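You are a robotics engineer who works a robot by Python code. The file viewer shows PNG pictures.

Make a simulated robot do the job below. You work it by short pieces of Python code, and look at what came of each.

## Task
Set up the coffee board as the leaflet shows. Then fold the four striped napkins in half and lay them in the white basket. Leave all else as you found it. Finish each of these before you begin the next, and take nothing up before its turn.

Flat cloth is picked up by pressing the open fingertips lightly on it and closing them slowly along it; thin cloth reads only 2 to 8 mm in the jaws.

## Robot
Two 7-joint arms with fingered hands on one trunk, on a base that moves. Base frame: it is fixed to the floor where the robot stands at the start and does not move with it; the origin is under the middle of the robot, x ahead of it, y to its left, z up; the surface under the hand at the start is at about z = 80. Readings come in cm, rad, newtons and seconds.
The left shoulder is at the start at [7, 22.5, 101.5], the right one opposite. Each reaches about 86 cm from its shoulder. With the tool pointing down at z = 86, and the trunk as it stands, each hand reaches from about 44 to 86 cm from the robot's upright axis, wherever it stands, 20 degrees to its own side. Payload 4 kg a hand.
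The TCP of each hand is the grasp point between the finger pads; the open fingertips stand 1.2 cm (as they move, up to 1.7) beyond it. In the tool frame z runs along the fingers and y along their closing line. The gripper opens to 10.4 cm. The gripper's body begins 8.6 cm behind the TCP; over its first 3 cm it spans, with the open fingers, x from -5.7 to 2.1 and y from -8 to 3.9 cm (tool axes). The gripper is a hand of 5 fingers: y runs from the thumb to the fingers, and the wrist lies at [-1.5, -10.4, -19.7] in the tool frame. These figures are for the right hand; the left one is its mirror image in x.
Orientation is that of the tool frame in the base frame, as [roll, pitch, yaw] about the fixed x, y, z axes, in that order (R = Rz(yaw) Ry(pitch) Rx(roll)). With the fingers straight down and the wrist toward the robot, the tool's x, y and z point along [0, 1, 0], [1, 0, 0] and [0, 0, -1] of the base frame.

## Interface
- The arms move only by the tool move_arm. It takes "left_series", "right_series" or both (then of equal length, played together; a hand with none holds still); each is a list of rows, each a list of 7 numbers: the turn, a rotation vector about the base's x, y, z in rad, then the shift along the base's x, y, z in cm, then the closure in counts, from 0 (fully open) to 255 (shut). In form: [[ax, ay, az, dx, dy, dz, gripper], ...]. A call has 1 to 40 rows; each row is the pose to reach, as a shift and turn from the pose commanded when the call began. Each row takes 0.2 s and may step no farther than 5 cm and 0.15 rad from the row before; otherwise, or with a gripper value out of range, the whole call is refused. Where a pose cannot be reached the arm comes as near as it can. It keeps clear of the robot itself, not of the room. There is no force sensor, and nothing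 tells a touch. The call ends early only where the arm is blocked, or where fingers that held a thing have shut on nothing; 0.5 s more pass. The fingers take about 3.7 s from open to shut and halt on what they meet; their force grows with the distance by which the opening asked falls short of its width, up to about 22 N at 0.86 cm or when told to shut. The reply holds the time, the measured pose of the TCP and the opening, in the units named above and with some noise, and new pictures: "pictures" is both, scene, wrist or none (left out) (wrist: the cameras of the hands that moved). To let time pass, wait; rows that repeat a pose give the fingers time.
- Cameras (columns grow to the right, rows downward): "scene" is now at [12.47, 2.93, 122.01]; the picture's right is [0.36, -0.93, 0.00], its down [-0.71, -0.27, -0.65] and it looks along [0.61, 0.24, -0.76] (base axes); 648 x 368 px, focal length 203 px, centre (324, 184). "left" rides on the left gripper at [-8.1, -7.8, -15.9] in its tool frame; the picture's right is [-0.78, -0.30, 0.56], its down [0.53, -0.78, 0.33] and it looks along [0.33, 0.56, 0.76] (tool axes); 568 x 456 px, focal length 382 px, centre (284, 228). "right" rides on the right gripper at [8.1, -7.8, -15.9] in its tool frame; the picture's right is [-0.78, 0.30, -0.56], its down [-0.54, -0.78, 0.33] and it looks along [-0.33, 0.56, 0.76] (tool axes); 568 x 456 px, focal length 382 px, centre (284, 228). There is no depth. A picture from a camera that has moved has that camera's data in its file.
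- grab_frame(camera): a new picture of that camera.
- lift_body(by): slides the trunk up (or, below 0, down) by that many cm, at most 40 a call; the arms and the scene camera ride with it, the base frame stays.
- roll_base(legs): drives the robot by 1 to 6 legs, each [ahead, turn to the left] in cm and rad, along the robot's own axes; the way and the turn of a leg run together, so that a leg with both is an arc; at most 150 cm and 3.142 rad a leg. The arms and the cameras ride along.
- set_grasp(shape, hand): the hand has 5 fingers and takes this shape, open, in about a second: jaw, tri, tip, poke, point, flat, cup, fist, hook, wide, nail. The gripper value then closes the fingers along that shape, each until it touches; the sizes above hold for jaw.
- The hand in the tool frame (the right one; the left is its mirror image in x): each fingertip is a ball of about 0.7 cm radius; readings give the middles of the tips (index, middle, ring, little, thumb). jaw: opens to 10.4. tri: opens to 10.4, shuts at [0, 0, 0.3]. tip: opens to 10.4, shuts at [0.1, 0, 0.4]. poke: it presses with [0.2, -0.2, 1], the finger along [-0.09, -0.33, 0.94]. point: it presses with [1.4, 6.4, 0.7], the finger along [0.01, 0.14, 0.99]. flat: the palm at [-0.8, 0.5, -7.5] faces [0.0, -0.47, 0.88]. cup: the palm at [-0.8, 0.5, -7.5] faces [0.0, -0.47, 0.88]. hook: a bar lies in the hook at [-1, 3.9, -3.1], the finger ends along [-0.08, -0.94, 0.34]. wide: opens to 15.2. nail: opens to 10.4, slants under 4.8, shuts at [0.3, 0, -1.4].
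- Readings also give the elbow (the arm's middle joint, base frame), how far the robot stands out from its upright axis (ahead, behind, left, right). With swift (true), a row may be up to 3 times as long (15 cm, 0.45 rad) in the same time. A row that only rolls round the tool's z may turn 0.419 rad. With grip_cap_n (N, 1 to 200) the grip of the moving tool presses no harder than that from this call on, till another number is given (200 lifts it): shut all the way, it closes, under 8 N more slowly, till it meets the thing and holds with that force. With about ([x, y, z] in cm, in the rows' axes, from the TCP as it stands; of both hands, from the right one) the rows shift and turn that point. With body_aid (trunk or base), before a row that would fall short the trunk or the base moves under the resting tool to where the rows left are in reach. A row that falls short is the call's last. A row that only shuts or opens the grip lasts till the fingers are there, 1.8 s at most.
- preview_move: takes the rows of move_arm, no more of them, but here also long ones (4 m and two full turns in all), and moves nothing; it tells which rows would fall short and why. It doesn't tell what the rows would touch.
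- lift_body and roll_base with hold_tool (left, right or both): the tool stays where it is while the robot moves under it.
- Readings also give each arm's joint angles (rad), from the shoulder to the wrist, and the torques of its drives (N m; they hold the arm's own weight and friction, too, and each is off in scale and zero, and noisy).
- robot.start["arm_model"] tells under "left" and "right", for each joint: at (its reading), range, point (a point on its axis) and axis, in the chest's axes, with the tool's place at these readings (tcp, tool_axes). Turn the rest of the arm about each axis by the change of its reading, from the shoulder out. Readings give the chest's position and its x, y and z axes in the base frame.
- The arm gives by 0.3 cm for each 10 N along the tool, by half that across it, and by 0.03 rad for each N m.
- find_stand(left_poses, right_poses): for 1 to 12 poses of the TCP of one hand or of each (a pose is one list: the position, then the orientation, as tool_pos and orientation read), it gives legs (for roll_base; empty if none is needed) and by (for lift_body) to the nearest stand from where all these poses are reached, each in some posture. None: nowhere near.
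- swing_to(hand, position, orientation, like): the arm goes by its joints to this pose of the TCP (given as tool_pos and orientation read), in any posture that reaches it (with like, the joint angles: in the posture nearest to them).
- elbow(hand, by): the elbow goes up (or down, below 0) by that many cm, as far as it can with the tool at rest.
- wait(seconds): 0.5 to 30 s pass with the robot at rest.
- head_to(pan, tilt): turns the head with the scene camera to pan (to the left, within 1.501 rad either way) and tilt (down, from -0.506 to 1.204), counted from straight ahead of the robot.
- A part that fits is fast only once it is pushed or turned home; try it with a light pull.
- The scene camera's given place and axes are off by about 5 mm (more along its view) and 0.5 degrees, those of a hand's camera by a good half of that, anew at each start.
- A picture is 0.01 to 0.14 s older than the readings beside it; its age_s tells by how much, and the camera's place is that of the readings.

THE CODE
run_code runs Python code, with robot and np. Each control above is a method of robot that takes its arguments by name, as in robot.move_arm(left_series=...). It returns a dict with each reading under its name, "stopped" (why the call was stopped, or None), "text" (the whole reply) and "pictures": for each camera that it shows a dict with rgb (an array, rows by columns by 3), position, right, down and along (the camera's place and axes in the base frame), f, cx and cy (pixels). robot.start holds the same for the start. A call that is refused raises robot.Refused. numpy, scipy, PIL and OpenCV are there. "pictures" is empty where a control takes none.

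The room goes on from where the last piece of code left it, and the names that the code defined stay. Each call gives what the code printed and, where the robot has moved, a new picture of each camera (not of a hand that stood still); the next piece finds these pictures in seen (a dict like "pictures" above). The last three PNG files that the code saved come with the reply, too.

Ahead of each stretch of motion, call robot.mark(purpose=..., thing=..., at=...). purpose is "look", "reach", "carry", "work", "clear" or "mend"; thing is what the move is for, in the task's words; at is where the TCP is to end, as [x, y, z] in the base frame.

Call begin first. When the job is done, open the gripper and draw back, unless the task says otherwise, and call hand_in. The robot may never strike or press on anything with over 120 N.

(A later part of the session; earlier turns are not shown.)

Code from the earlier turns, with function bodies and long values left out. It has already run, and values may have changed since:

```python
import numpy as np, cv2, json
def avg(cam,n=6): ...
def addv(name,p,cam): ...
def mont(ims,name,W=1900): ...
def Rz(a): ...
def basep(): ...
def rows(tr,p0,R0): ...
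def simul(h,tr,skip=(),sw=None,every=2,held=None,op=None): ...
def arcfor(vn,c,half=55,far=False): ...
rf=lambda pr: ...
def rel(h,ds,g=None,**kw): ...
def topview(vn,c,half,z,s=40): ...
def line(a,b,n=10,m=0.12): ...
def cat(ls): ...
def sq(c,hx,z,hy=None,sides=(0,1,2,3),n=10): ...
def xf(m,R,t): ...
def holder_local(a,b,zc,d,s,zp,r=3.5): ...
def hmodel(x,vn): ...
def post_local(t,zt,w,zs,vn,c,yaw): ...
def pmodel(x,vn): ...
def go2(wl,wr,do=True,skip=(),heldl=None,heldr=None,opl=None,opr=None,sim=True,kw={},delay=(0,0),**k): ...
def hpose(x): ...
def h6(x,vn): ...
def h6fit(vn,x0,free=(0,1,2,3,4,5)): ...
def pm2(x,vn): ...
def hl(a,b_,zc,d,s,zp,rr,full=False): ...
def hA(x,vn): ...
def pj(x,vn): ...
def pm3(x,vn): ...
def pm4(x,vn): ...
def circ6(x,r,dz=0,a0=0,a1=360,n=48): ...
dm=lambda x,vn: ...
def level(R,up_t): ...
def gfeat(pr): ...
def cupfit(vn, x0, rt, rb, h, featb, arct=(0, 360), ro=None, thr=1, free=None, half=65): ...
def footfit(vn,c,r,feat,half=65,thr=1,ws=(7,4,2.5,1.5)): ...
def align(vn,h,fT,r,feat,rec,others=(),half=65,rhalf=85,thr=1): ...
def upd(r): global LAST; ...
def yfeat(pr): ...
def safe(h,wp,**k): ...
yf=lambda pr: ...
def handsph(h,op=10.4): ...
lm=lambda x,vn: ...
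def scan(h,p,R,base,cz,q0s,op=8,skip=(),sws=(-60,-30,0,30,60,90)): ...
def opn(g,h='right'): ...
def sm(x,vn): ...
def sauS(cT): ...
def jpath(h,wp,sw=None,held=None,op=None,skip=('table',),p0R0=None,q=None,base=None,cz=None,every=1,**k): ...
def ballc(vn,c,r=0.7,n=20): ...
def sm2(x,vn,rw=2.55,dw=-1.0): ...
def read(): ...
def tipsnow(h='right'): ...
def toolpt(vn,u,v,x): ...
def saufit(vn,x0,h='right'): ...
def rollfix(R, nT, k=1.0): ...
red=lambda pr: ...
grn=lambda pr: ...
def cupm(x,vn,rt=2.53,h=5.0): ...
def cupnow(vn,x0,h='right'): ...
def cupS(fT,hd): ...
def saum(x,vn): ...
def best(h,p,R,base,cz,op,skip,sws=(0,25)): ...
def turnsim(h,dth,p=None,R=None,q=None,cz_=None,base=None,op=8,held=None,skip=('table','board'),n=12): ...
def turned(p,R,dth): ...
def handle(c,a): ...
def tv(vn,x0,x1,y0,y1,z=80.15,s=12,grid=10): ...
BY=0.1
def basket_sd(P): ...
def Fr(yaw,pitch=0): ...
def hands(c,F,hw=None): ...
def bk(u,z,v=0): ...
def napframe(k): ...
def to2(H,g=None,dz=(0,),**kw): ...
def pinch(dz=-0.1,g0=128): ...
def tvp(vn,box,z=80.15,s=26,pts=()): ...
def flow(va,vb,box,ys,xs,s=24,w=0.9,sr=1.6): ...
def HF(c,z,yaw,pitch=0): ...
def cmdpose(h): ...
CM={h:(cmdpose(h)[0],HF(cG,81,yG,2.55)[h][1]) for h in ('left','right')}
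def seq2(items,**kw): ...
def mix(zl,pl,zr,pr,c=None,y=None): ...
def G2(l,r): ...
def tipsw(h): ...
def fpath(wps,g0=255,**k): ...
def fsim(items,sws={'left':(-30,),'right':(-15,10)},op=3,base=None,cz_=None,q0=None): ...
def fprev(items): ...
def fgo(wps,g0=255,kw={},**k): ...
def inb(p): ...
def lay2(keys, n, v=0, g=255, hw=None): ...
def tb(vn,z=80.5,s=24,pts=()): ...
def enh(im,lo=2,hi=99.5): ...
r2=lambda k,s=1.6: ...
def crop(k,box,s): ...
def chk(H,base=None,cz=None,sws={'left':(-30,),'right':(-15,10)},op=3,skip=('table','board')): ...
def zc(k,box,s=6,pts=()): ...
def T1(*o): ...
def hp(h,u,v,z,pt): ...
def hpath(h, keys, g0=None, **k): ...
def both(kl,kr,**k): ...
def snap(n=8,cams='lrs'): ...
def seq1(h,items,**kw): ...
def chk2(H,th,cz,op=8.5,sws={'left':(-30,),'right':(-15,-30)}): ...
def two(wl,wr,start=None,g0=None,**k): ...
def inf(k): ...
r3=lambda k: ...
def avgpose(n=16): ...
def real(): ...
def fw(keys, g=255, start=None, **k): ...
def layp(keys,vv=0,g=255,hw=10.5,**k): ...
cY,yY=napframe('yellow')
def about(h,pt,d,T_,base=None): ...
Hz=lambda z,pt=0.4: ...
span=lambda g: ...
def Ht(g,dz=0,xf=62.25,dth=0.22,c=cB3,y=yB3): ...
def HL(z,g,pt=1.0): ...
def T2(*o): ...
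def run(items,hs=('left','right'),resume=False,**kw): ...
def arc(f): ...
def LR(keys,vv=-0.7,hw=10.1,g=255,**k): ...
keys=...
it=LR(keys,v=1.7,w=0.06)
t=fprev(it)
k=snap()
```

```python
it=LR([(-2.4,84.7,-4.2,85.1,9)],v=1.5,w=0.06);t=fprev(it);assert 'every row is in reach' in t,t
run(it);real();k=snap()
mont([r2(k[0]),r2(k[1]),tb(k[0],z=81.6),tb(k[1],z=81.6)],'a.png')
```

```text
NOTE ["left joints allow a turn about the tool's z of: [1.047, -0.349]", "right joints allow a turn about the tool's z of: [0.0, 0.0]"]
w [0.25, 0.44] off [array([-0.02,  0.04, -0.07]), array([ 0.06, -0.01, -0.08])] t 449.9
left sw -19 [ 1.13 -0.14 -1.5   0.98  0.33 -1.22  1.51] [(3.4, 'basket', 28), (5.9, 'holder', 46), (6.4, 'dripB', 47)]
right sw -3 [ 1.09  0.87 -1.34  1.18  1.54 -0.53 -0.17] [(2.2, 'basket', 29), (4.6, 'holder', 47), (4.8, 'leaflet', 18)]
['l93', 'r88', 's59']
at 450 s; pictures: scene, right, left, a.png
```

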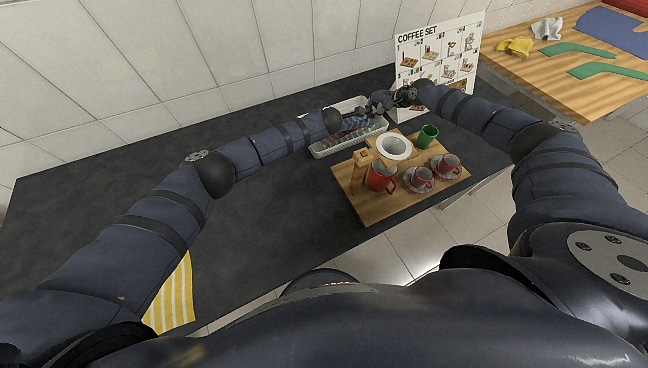

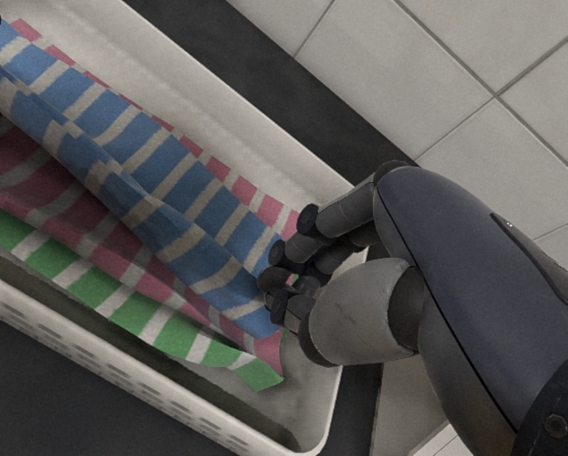

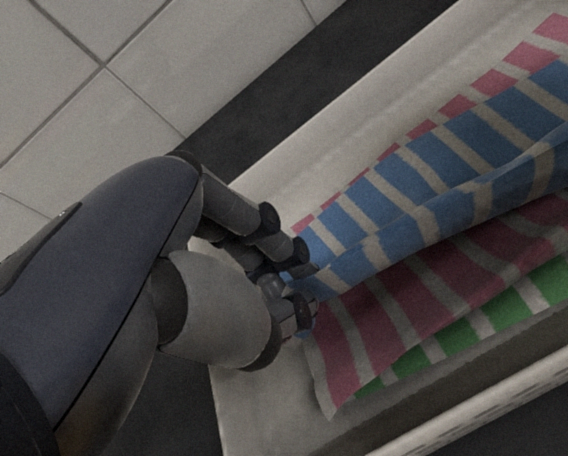

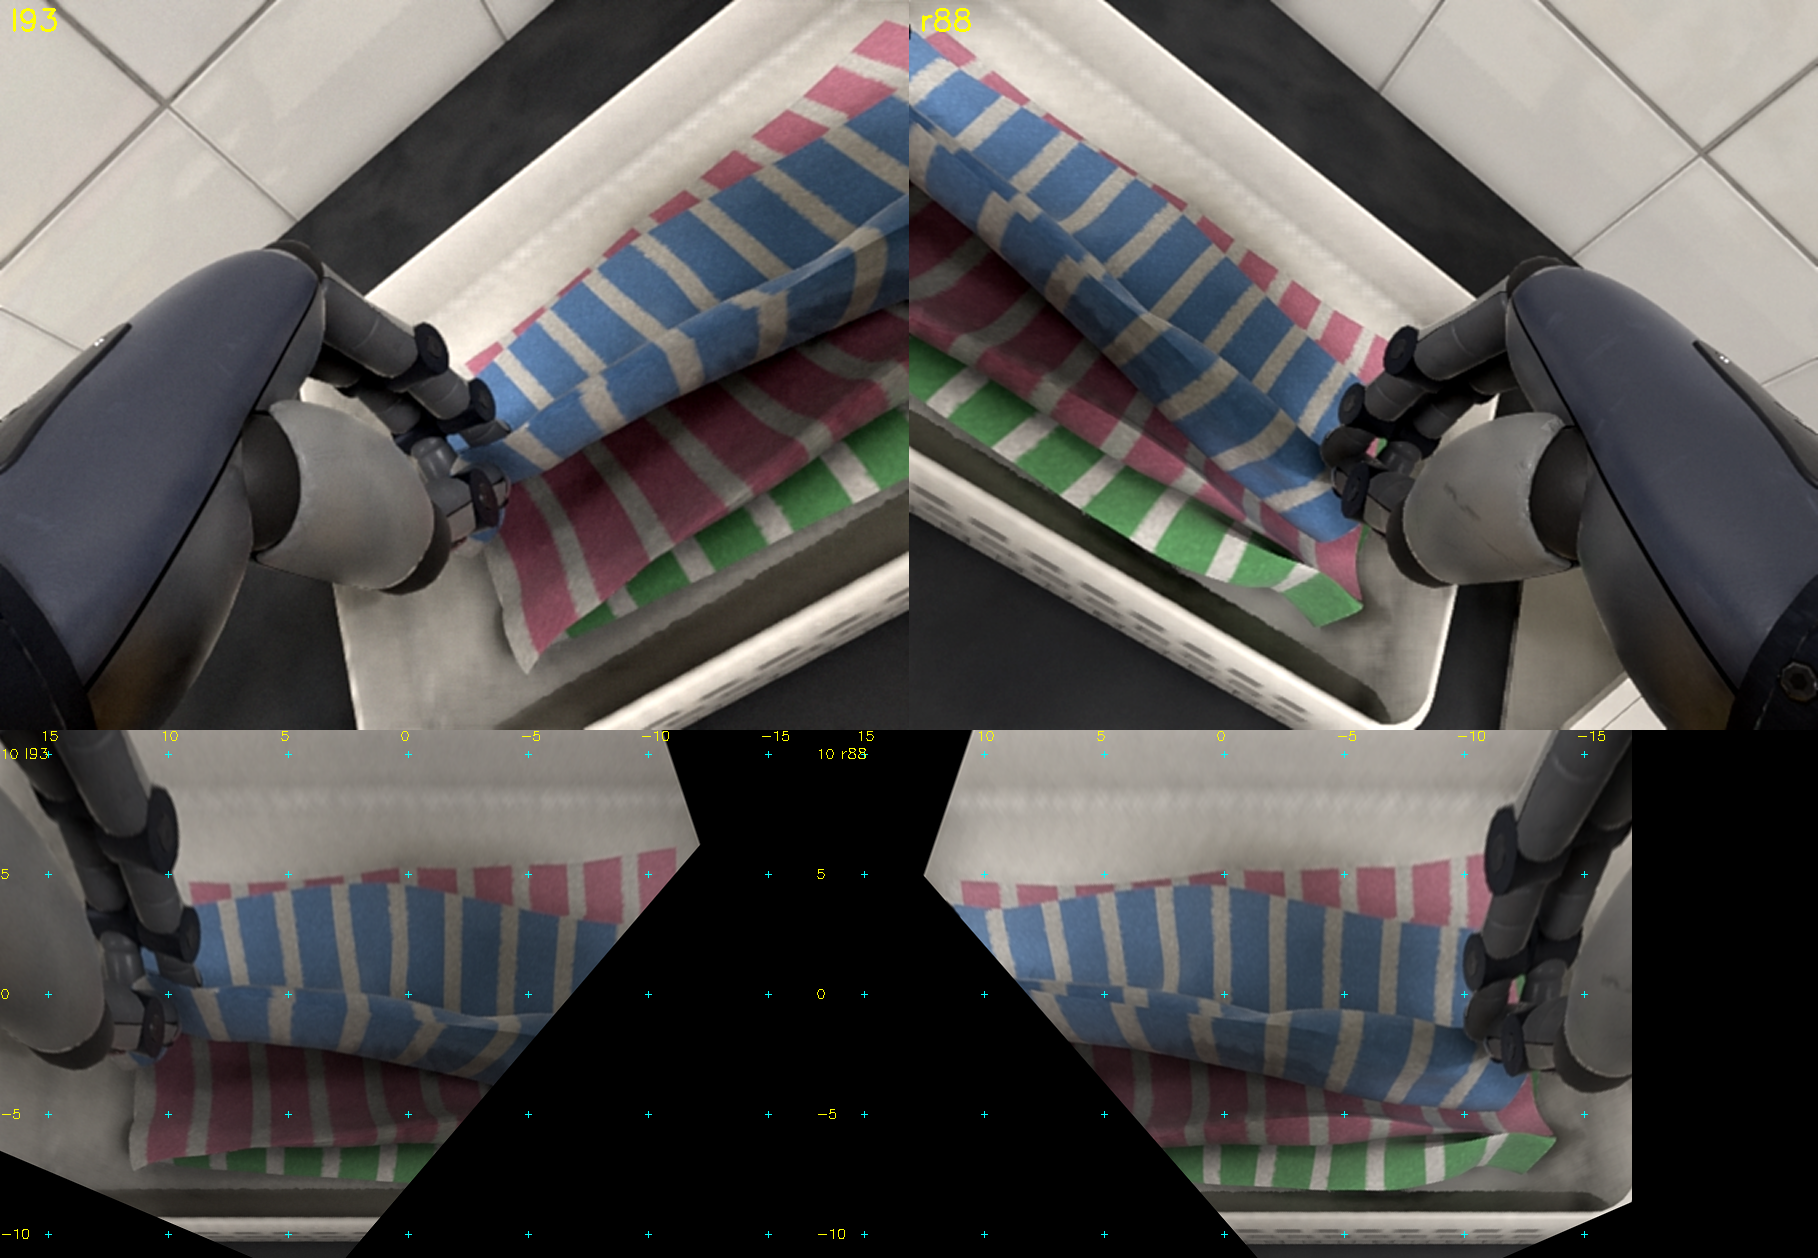

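```python
robot.mark(purpose='clear',thing='blue napkin',at=[float(x) for x in bk(-3.5,92)])
H0=dict(CM)
it=[(H0,200)]+LR([(-3.6,86.6,-5.0,87.2,7),(-3.5,92,-3.5,92,2)],vv=-0.6,hw=10.2,g=200,g0=G2(200,200),v=2.4,w=0.06)
t=fprev(it);assert 'every row is in reach' in t,t
run(it,resume=True);k=snap(12)
mont([r2(k[0]),r2(k[1]),tb(k[0],z=82),tb(k[1],z=82)],'a.png');mont([zc(k[2],(285,85,400,165),10)],'b.png')
```

```text
NOTE ["left joints allow a turn about the tool's z of: [1.745, -0.524]", "right joints allow a turn about the tool's z of: [2.094, -0.698]"]
w [2.25, 2.3] off [array([ 0.03,  0.03, -0.03]), array([ 0.05, -0.04, -0.01])] t 452.4
['l94', 'r89', 's60']
at 452 s; pictures: scene, right, left, a.png, b.png
```

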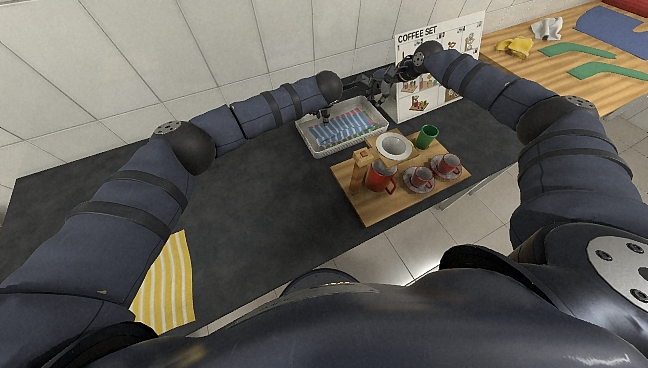

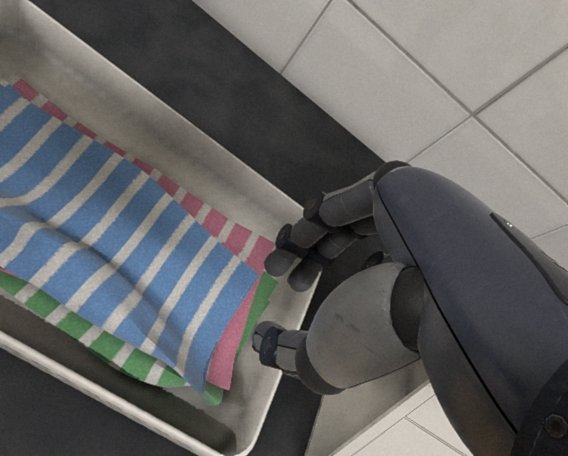

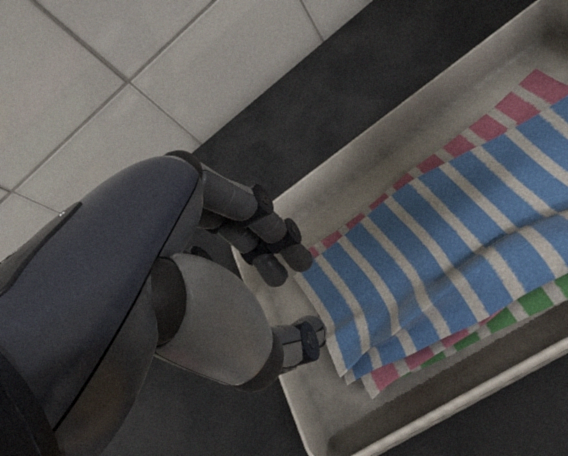

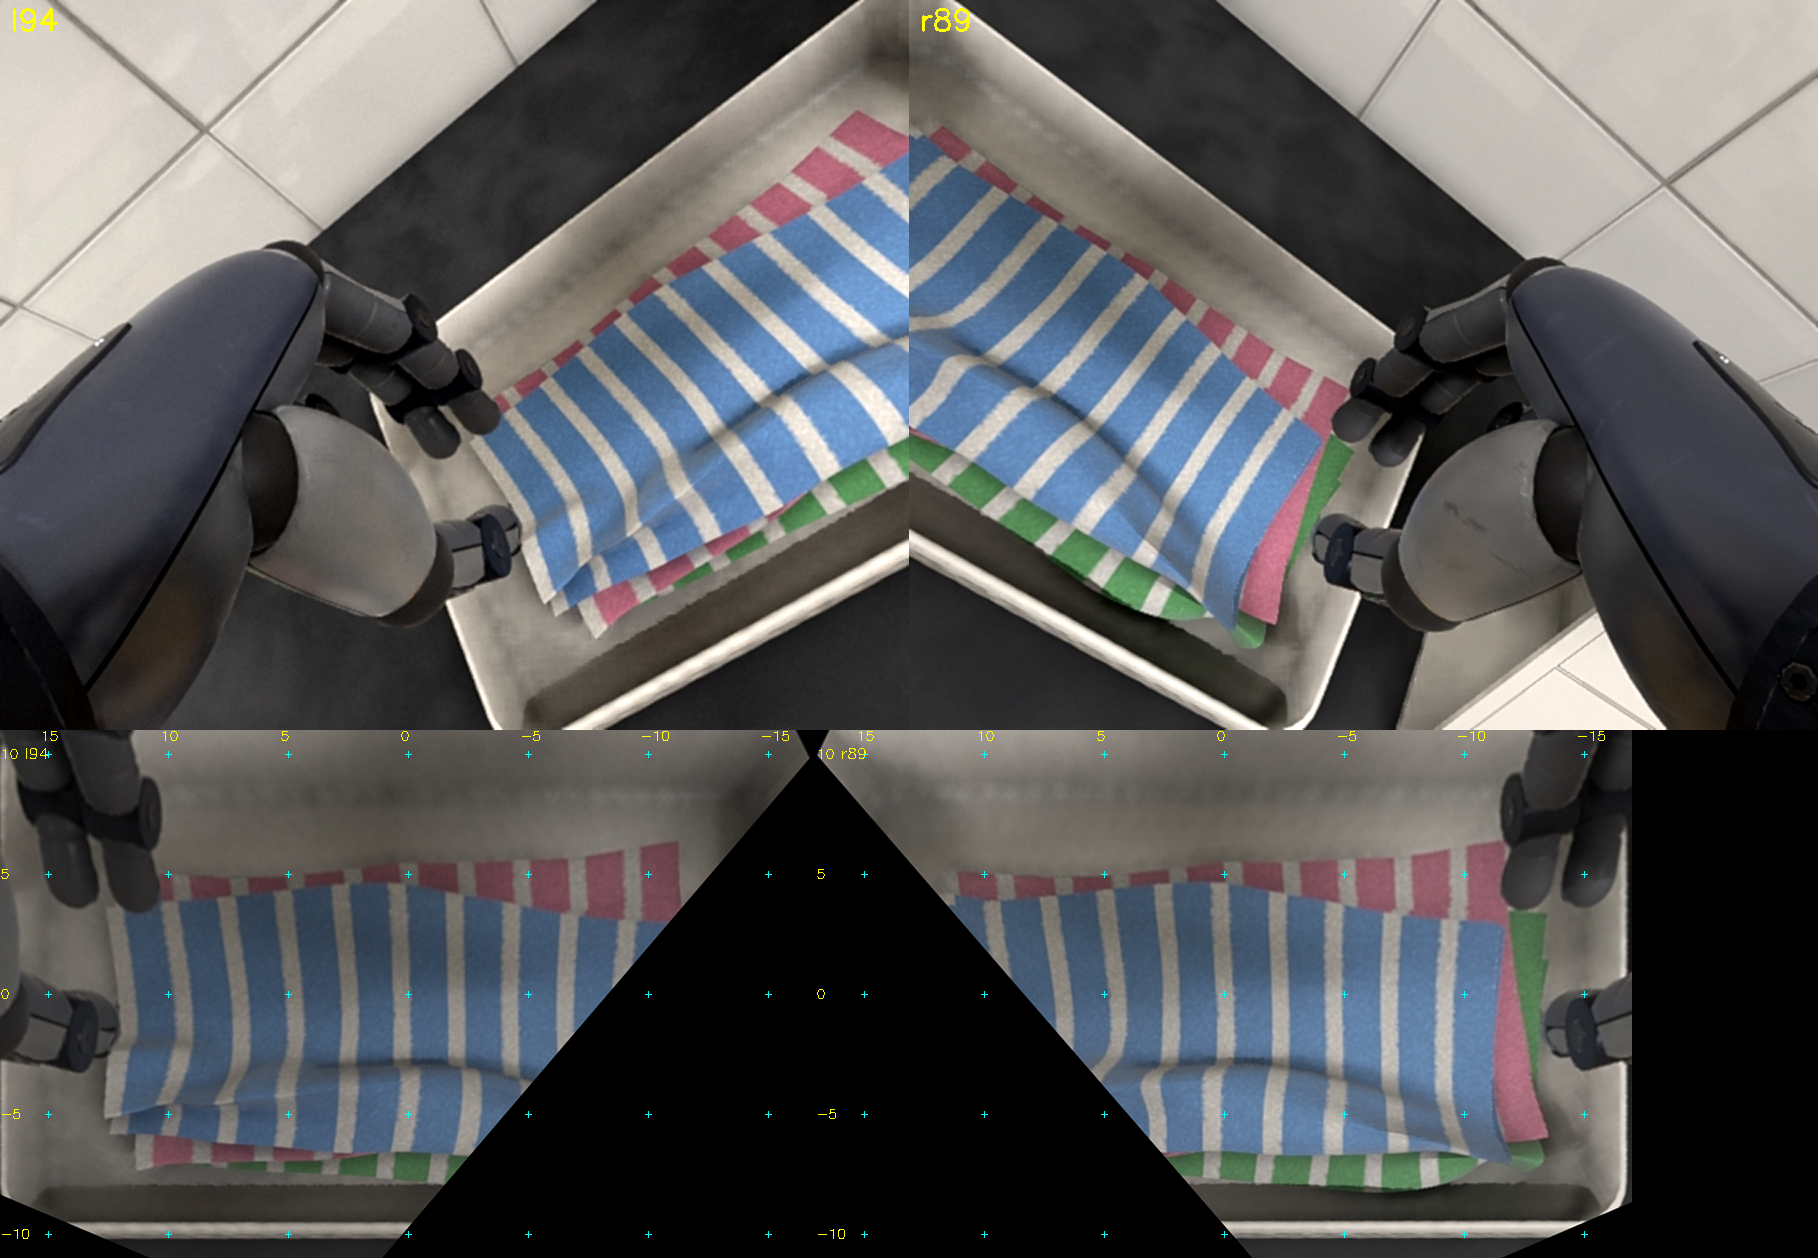

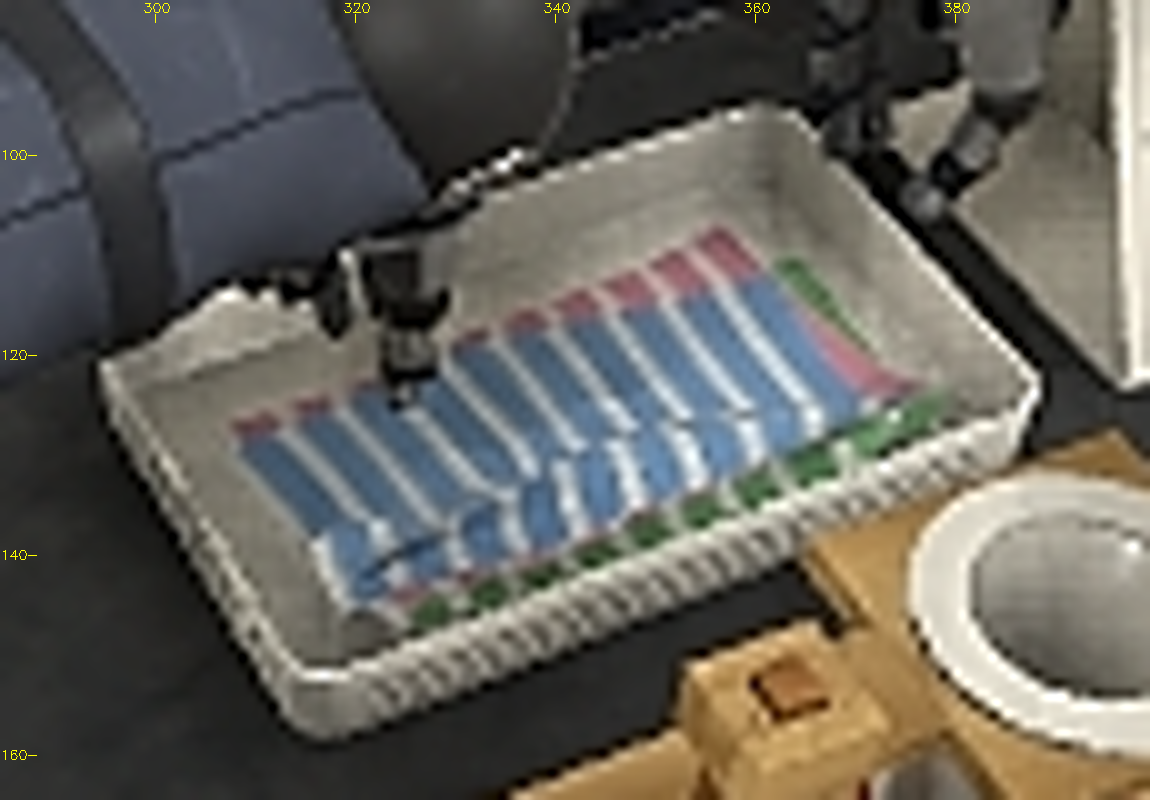

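```python
addv('l94',avg('left',24),'left');addv('r89',avg('right',24),'right')
mont([zc('l94',(280,240,420,410),6),zc('r89',(150,240,300,415),6)],'a.png')
print('L hem',T1(('l94',295,278),('s60',306.5,128.5)))
print('R hem',T1(('r89',259,274),('s60',361.5,112.5)))
print('roll mid',T1(('l94',487,250),('r89',0,217)),T1(('l94',522,232),('r89',41,224)))
print('R fold',T1(('r89',205,395),('s60',372.5,124.5)))
print('L fold up',T1(('l94',341,376),('s60',319,143.5)))
```

```text
L hem (array([ 4.17, 12.91, 81.6 ]), np.float64(4.7))
R hem (array([  3.77, -11.95,  80.67]), np.float64(0.0))
roll mid (array([-6.85,  1.44, 91.43]), np.float64(7.2)) (array([-6.69,  0.05, 91.71]), np.float64(0.3))
R fold (array([ -6.65, -11.12,  83.1 ]), np.float64(13.6))
L fold up (array([-5.29, 12.32, 82.75]), np.float64(0.2))
at 452 s; pictures: a.png
```

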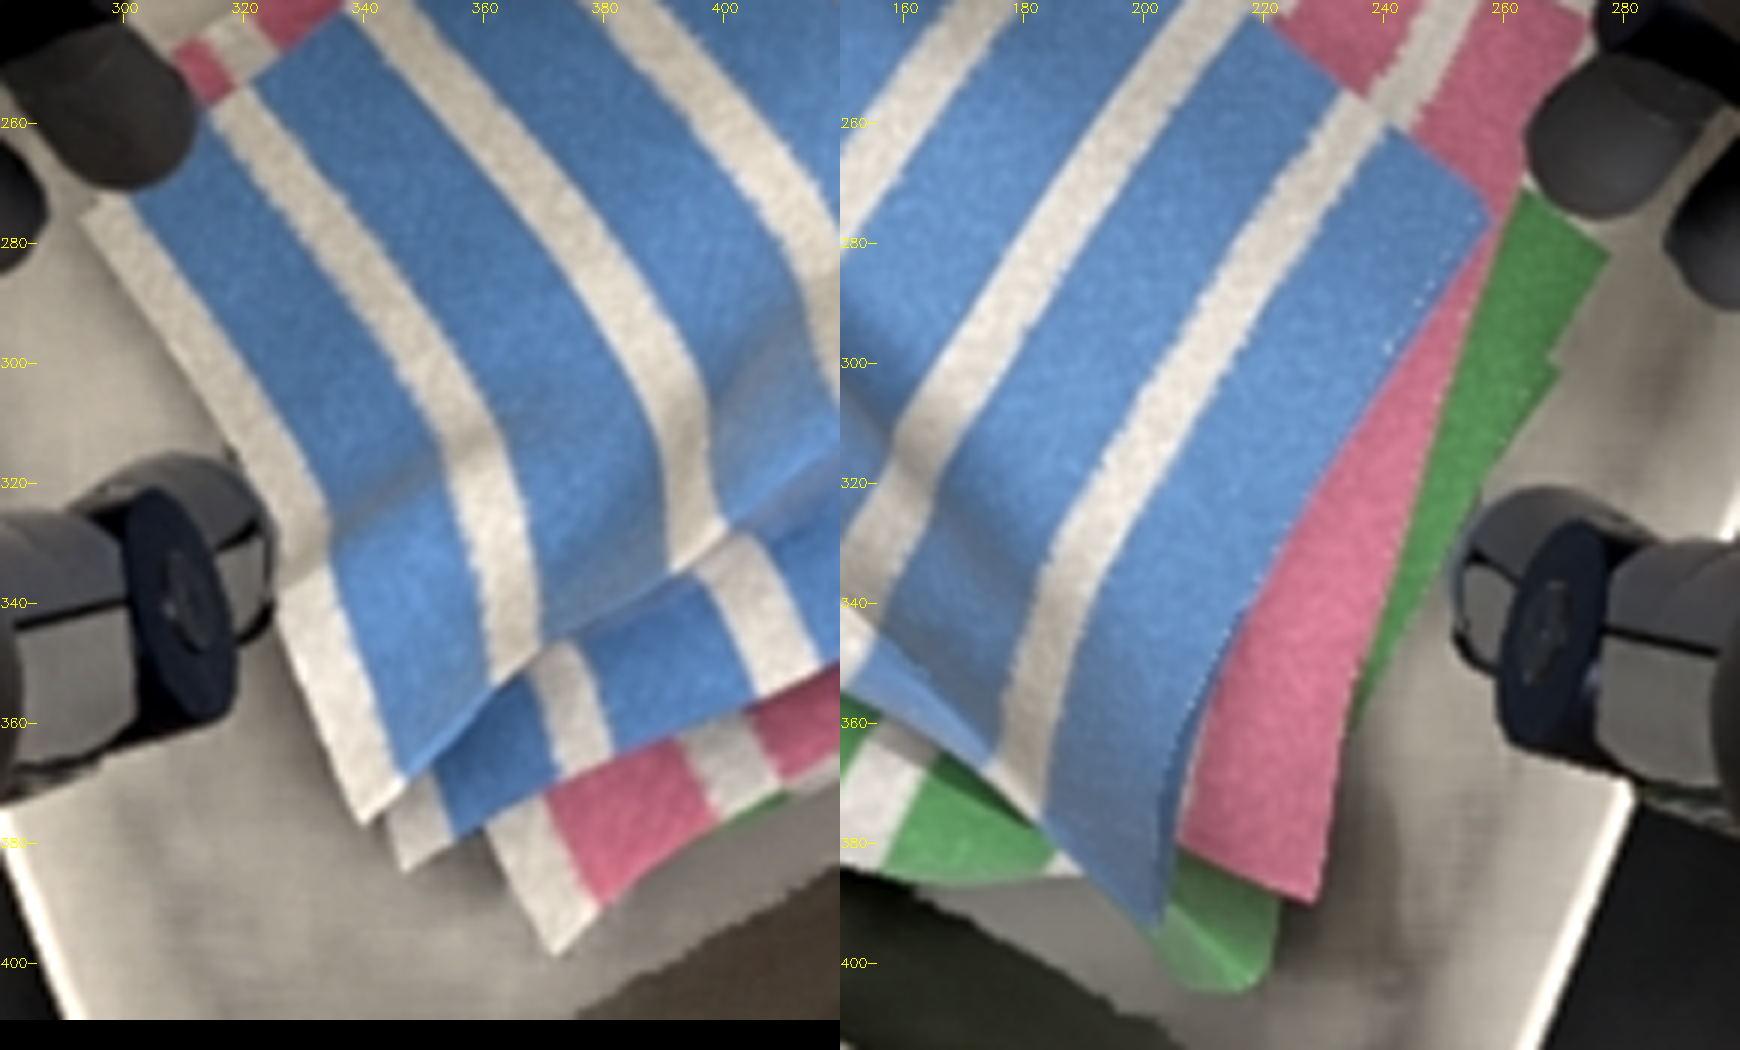

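```python
cY2=np.r_[cY[:2]+Rz(yY)[:2,:2]@[-0.9,-0.4],81.2]
mont([tvp('s52',(14,50,78,114),s=22,pts=[hands(cY2,Fr(yY),10.2)[h][0] for h in CM]),tvp('s55',(14,50,78,114),s=22)],'a.png')
b_,c_=basep()
for th in (0.38,0.45,0.55): print(th,chk2(hands(cY2,Fr(yY),10.2),th,c_,sws={'left':(-20,10),'right':(-15,-30)}))
dth=0.45-b_[2]
for h in CM: turnsim(h,dth,op=3)
S0={h:turned(*CM[h],dth) for h in CM};print(S0['left'][0],S0['right'][0])
Hm1=hands([58,82,96],Fr(0.4,2),10.5);Hm2=hands([38,93,90],Fr(0.14,0),10.4);He=hands(np.r_[cY2[:2],83.5],Fr(yY,0.4),10.2)
it=two([(*Hm1['left'],130),(*Hm2['left'],62),(*He['left'],55)],[(*Hm1['right'],130),(*Hm2['right'],62),(*He['right'],55)],start=S0,v=4.3)
fsim(it,op=8,base=(b_[0],b_[1],0.45),sws={'left':(-20,),'right':(-15,-30,5)})
```

```text
0.38 l-20(-20) e0.0 q4 1.84 m0.68j3 51.8wall | l10(10) e0.0 q4 1.84 m0.68j3 51.8wall | r-15(-15) e0.0 q4 1.55 m0.20j1 12.4holder | r-30(-30) e0.0 q4 1.55 m0.23j1 10.6holder
0.45 l-20(-20) e0.0 q4 1.80 m0.71j3 51.8wall | l10(10) e0.0 q4 1.80 m0.71j3 51.8wall | r-15(-15) e0.0 q4 1.60 m0.27j1 12.6holder | r-30(-30) e0.0 q4 1.60 m0.23j5 10.8holder
0.55 l-20(-20) e0.0 q4 1.73 m0.78j3 51.8wall | l10(10) e0.0 q4 1.73 m0.78j3 51.8wall | r-15(-15) e0.0 q4 1.67 m0.25j5 13.4holder | r-30(-30) e0.0 q4 1.67 m0.18j5 11.3holder
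turn left [(7.0, 'basket', 11, np.float64(0.05)), (10.6, 'holder', 47, np.float64(0.0)), (10.9, 'dripB', 47, np.float64(0.0)), (14.5, 'post', 46, np.float64(0.11))]
turn right [(5.2, 'leaflet', 18, np.float64(0.0)), (6.9, 'basket', 11, np.float64(0.27)), (8.9, 'holder', 62, np.float64(0.55)), (9.1, 'dripB', 61, np.float64(0.44))]
[63.68 71.67 92.  ] [76.9  56.13 92.  ]
left -20 n 16 err 0.0 q4 1.14 1.87 [(22.6, 'wall', 2, 0), (31.3, 'basket', 30, 0), (32.9, 'holder', 47, 0), (43.8, 'post', 47, 4)]
right -15 n 16 err 0.0 q4 1.22 1.83 [(6.4, 'holder', 62, 0), (6.8, 'post', 62, 0), (7.2, 'dripB', 61, 0)]
right -30 n 16 err 0.0 q4 1.22 1.83 [(2.6, 'holder', 62, 4), (2.7, 'post', 62, 4), (3.6, 'dripB', 61, 0)]
right 5 n 16 err 0.0 q4 1.22 1.83 [(11.1, 'post', 63, 0), (11.1, 'wall', 18, 0), (11.3, 'holder', 63, 0), (13.9, 'dripB', 62, 2)]
at 452 s; pictures: a.png
```

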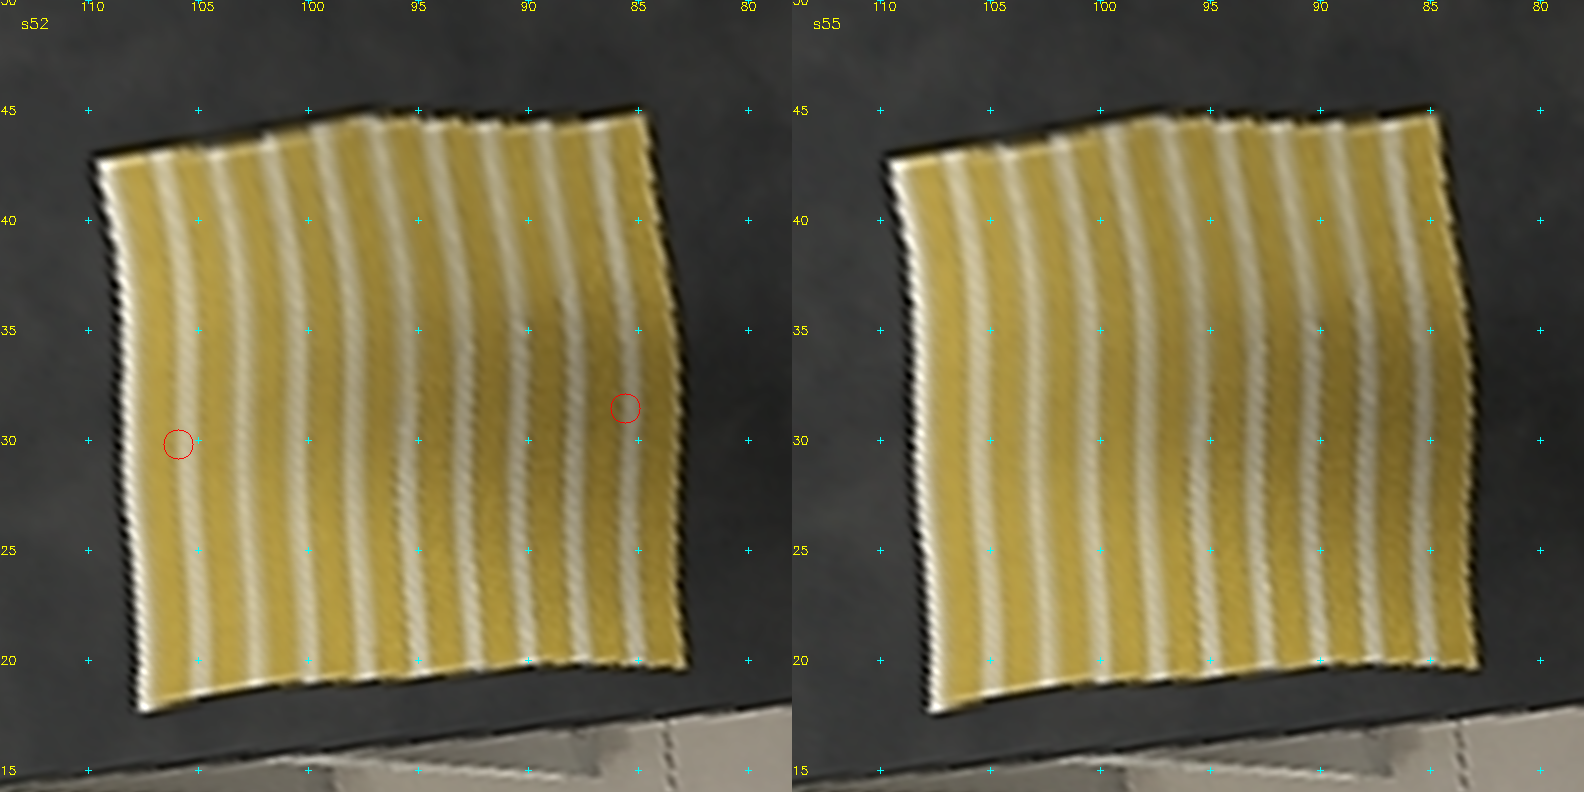

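```python
cY2=np.r_[cY[:2]+Rz(yY)[:2,:2]@[-1.08,-0.4],81.2]
robot.mark(purpose='reach',thing='yellow napkin',at=[float(x) for x in cY2])
r=upd(robot.roll_base(legs=[[0,float(0.45-basep()[0][2])]]));print(r['stopped'],basep())
for h in CM: CM[h]=cmdpose(h)
real()
Hm1=hands([60,83,96],Fr(0.4,2),10.5);Hm2=hands([38,93.5,90],Fr(0.14,0),10.4);He=hands(np.r_[cY2[:2],83.5],Fr(yY,0.4),10.2)
it=two([(*Hm1['left'],130),(*Hm2['left'],62),(*He['left'],55)],[(*Hm1['right'],130),(*Hm2['right'],62),(*He['right'],55)],v=4.3)
t=fprev(it);print(len(it),t);assert 'every row is in reach' in t
run(it);real();k=snap()
mont([r2(k[0]),r2(k[1])],'a.png')
mont([tvp(x,(14,50,78,114),s=17,pts=[q for h in CM for q in tipsw(h)]) for x in k],'b.png')
for h in CM: print(h,cmdpose(h)[0]-CM[h][0],tipsnow(h)[[0,1,4]])
```

```text
None ((1.27, 55.02, 0.44736852120033116), 121.0)
left sw -12 [ 1.31 -0.1  -1.5   1.1   0.64 -1.33  1.46] [(23.4, 'wall', 2), (30.0, 'basket', 47), (31.9, 'holder', 47)]
right sw -4 [ 1.28  0.85 -1.38  1.16  1.55 -0.8  -0.1 ] [(8.9, 'holder', 62), (9.1, 'post', 63), (10.0, 'dripB', 61)]
16 every row is in reach
NOTE ["left joints allow a turn about the tool's z of: [0.0, 0.0]", "right joints allow a turn about the tool's z of: [0.698, -1.745]"]
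w [8.07, 8.12] off [array([ 0.07, -0.  ,  0.03]), array([ 0.  ,  0.03, -0.02])] t 459.0
left sw 13 [ 0.99  1.35 -1.49  1.85  1.35 -0.49  0.07] [(53.1, 'wall', 8), (55.1, 'holder', 68), (56.0, 'post', 68)]
right sw -24 [ 0.99 -0.12 -1.66  1.65  0.37 -1.81  1.98] [(11.7, 'holder', 64), (12.3, 'post', 64), (18.0, 'dripB', 64)]
['l95', 'r90', 's61']
left [-0.02 -0.01  0.05] [[ 34.4 104.8  83.2]
 [ 34.4 106.6  83.1]
 [ 24.8 105.9  83.2]]
right [ 0.02  0.01 -0.02] [[35.8 87.4 83.2]
 [36.  85.7 83.1]
 [26.5 84.7 83.1]]
at 459 s; pictures: scene, right, left, a.png, b.png
```

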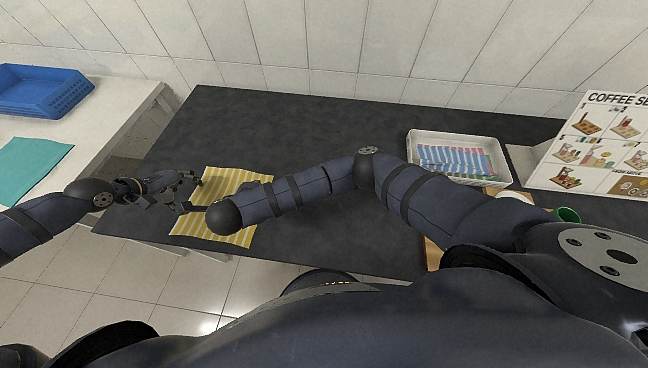

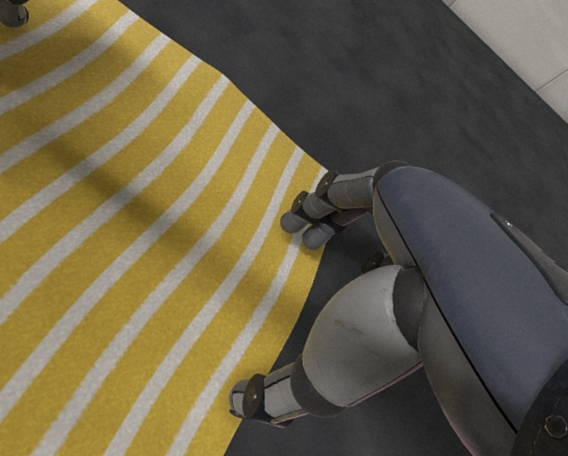

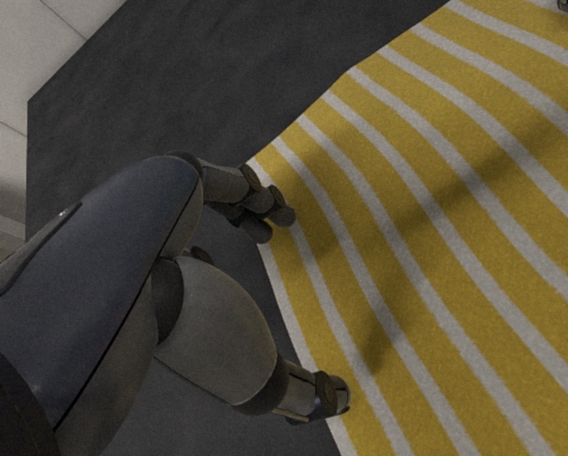

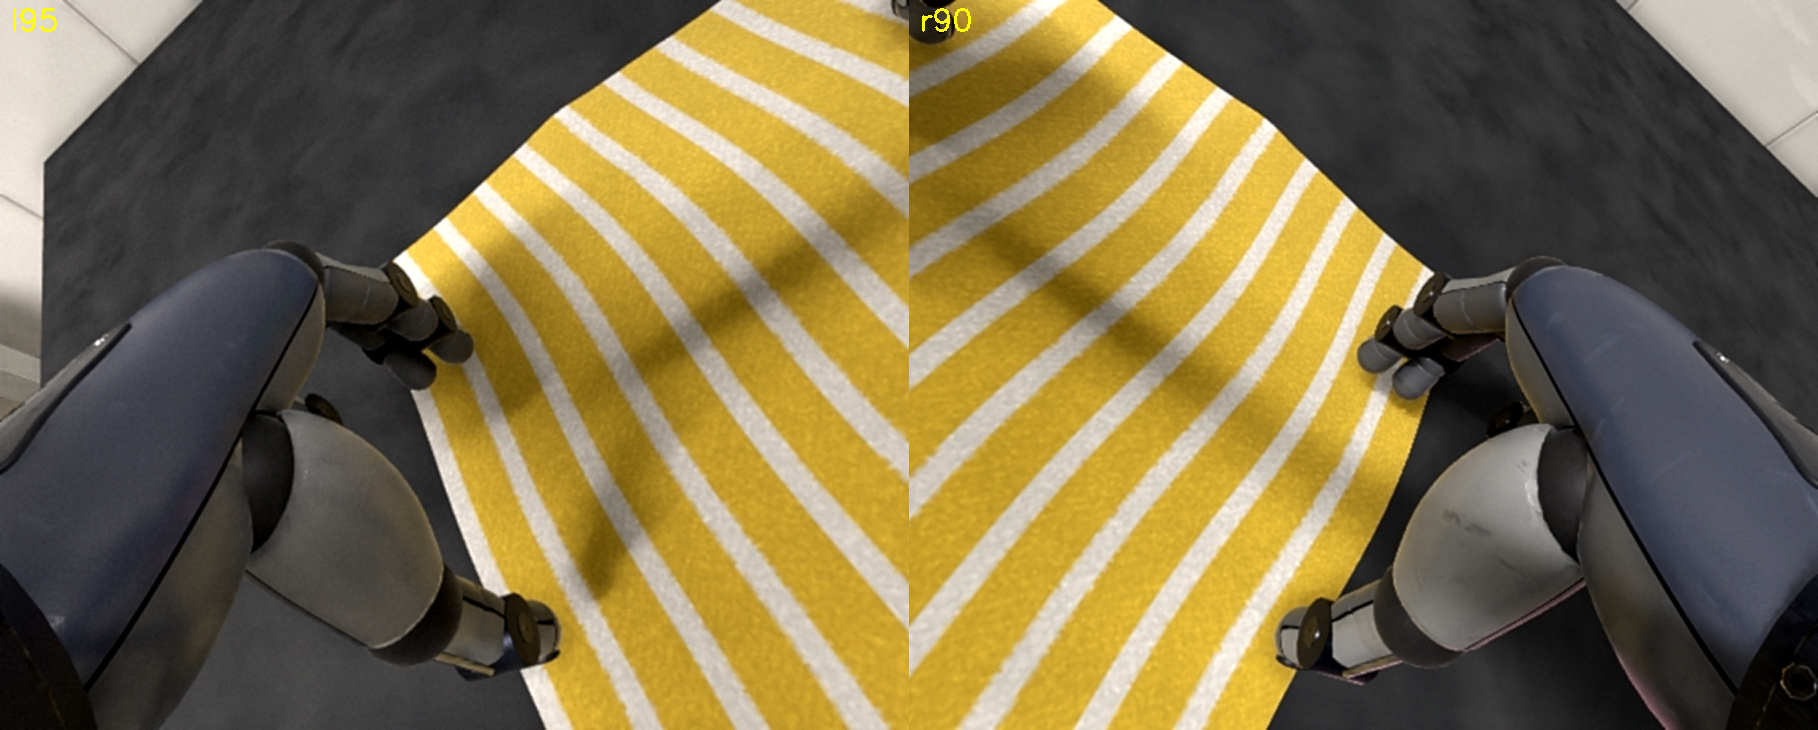

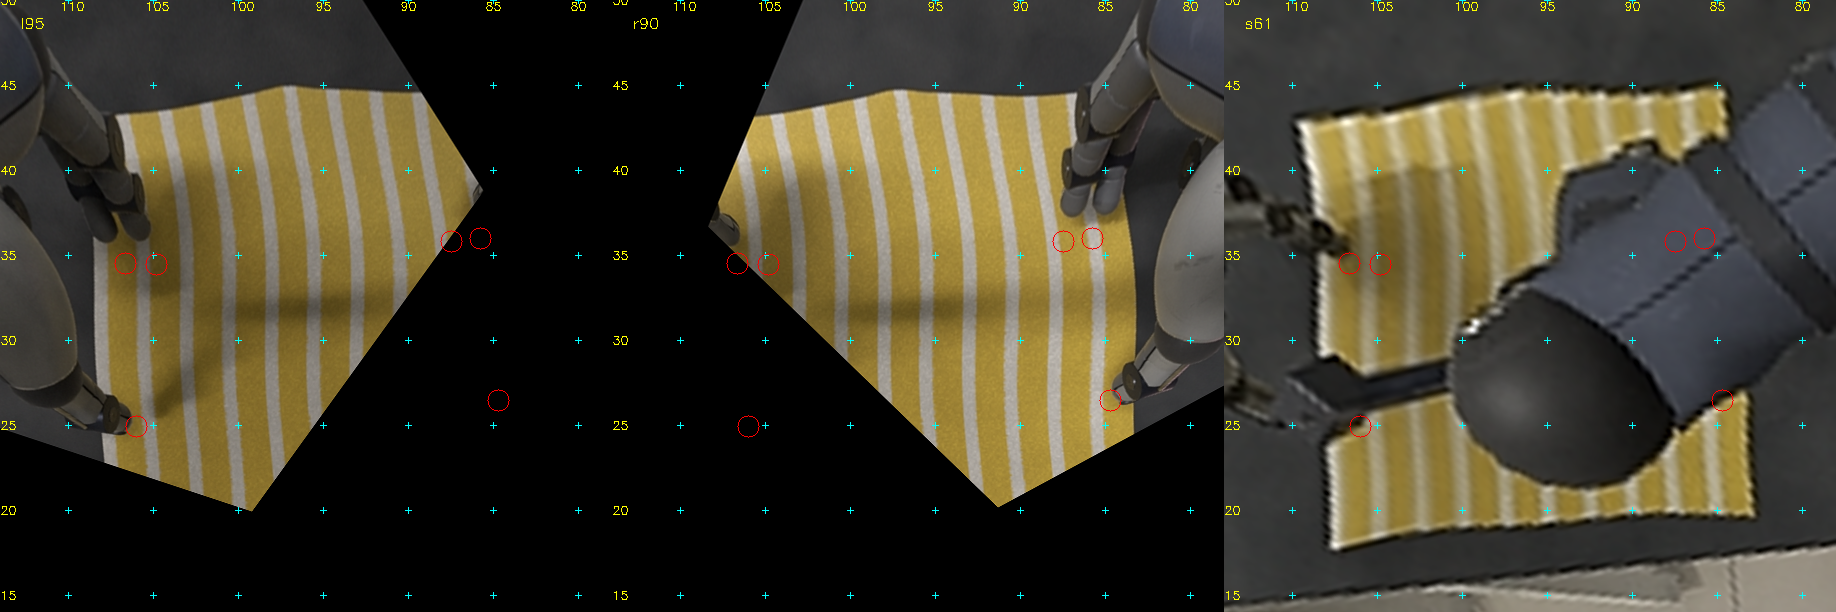

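```python
Hz=lambda z,pt=0.3:hands(np.r_[cY2[:2],z],Fr(yY,pt),10.2)
it=[(Hz(82.5),55),(Hz(81.6),55),(Hz(81.2),55),(Hz(81.07),55)]+[(Hz(81.07),g) for g in (70,85,100,115,130)]
seq2(it,grip_cap_n=14);k=snap()
mont([r2(k[0]),r2(k[1])],'a.png')
mont([tvp(x,(14,50,78,114),s=17,pts=[q for h in CM for q in tipsw(h)]) for x in k],'b.png')
```

```text
NOTE ["left joints allow a turn about the tool's z of: [0.0, 0.0]", "right joints allow a turn about the tool's z of: [0.524, -1.92]", 'stopped in row 9 (left hand): the held thing left the tool; the commanded pose is now the measured one']
stop stopped in row 9 (left hand): the held thing left the tool; the commanded pose is now the measured one 5.29 3.22
left off [-0.07 -0.    0.24] [-0.02 -0.19 -0.02] w 5.29 y [ 3.15  3.66 -3.41] z [80.97 80.92 81.06]
right off [0.1  0.03 0.18] [ 0.22 -0.44  0.19] w 3.22 y [ 2.27  2.21 -2.24] z [80.97 80.97 81.02]
t 463.3 elb [38.0, 54.0, 101.1]
['l96', 'r91', 's62']
at 463 s; pictures: scene, right, left, a.png, b.png
```

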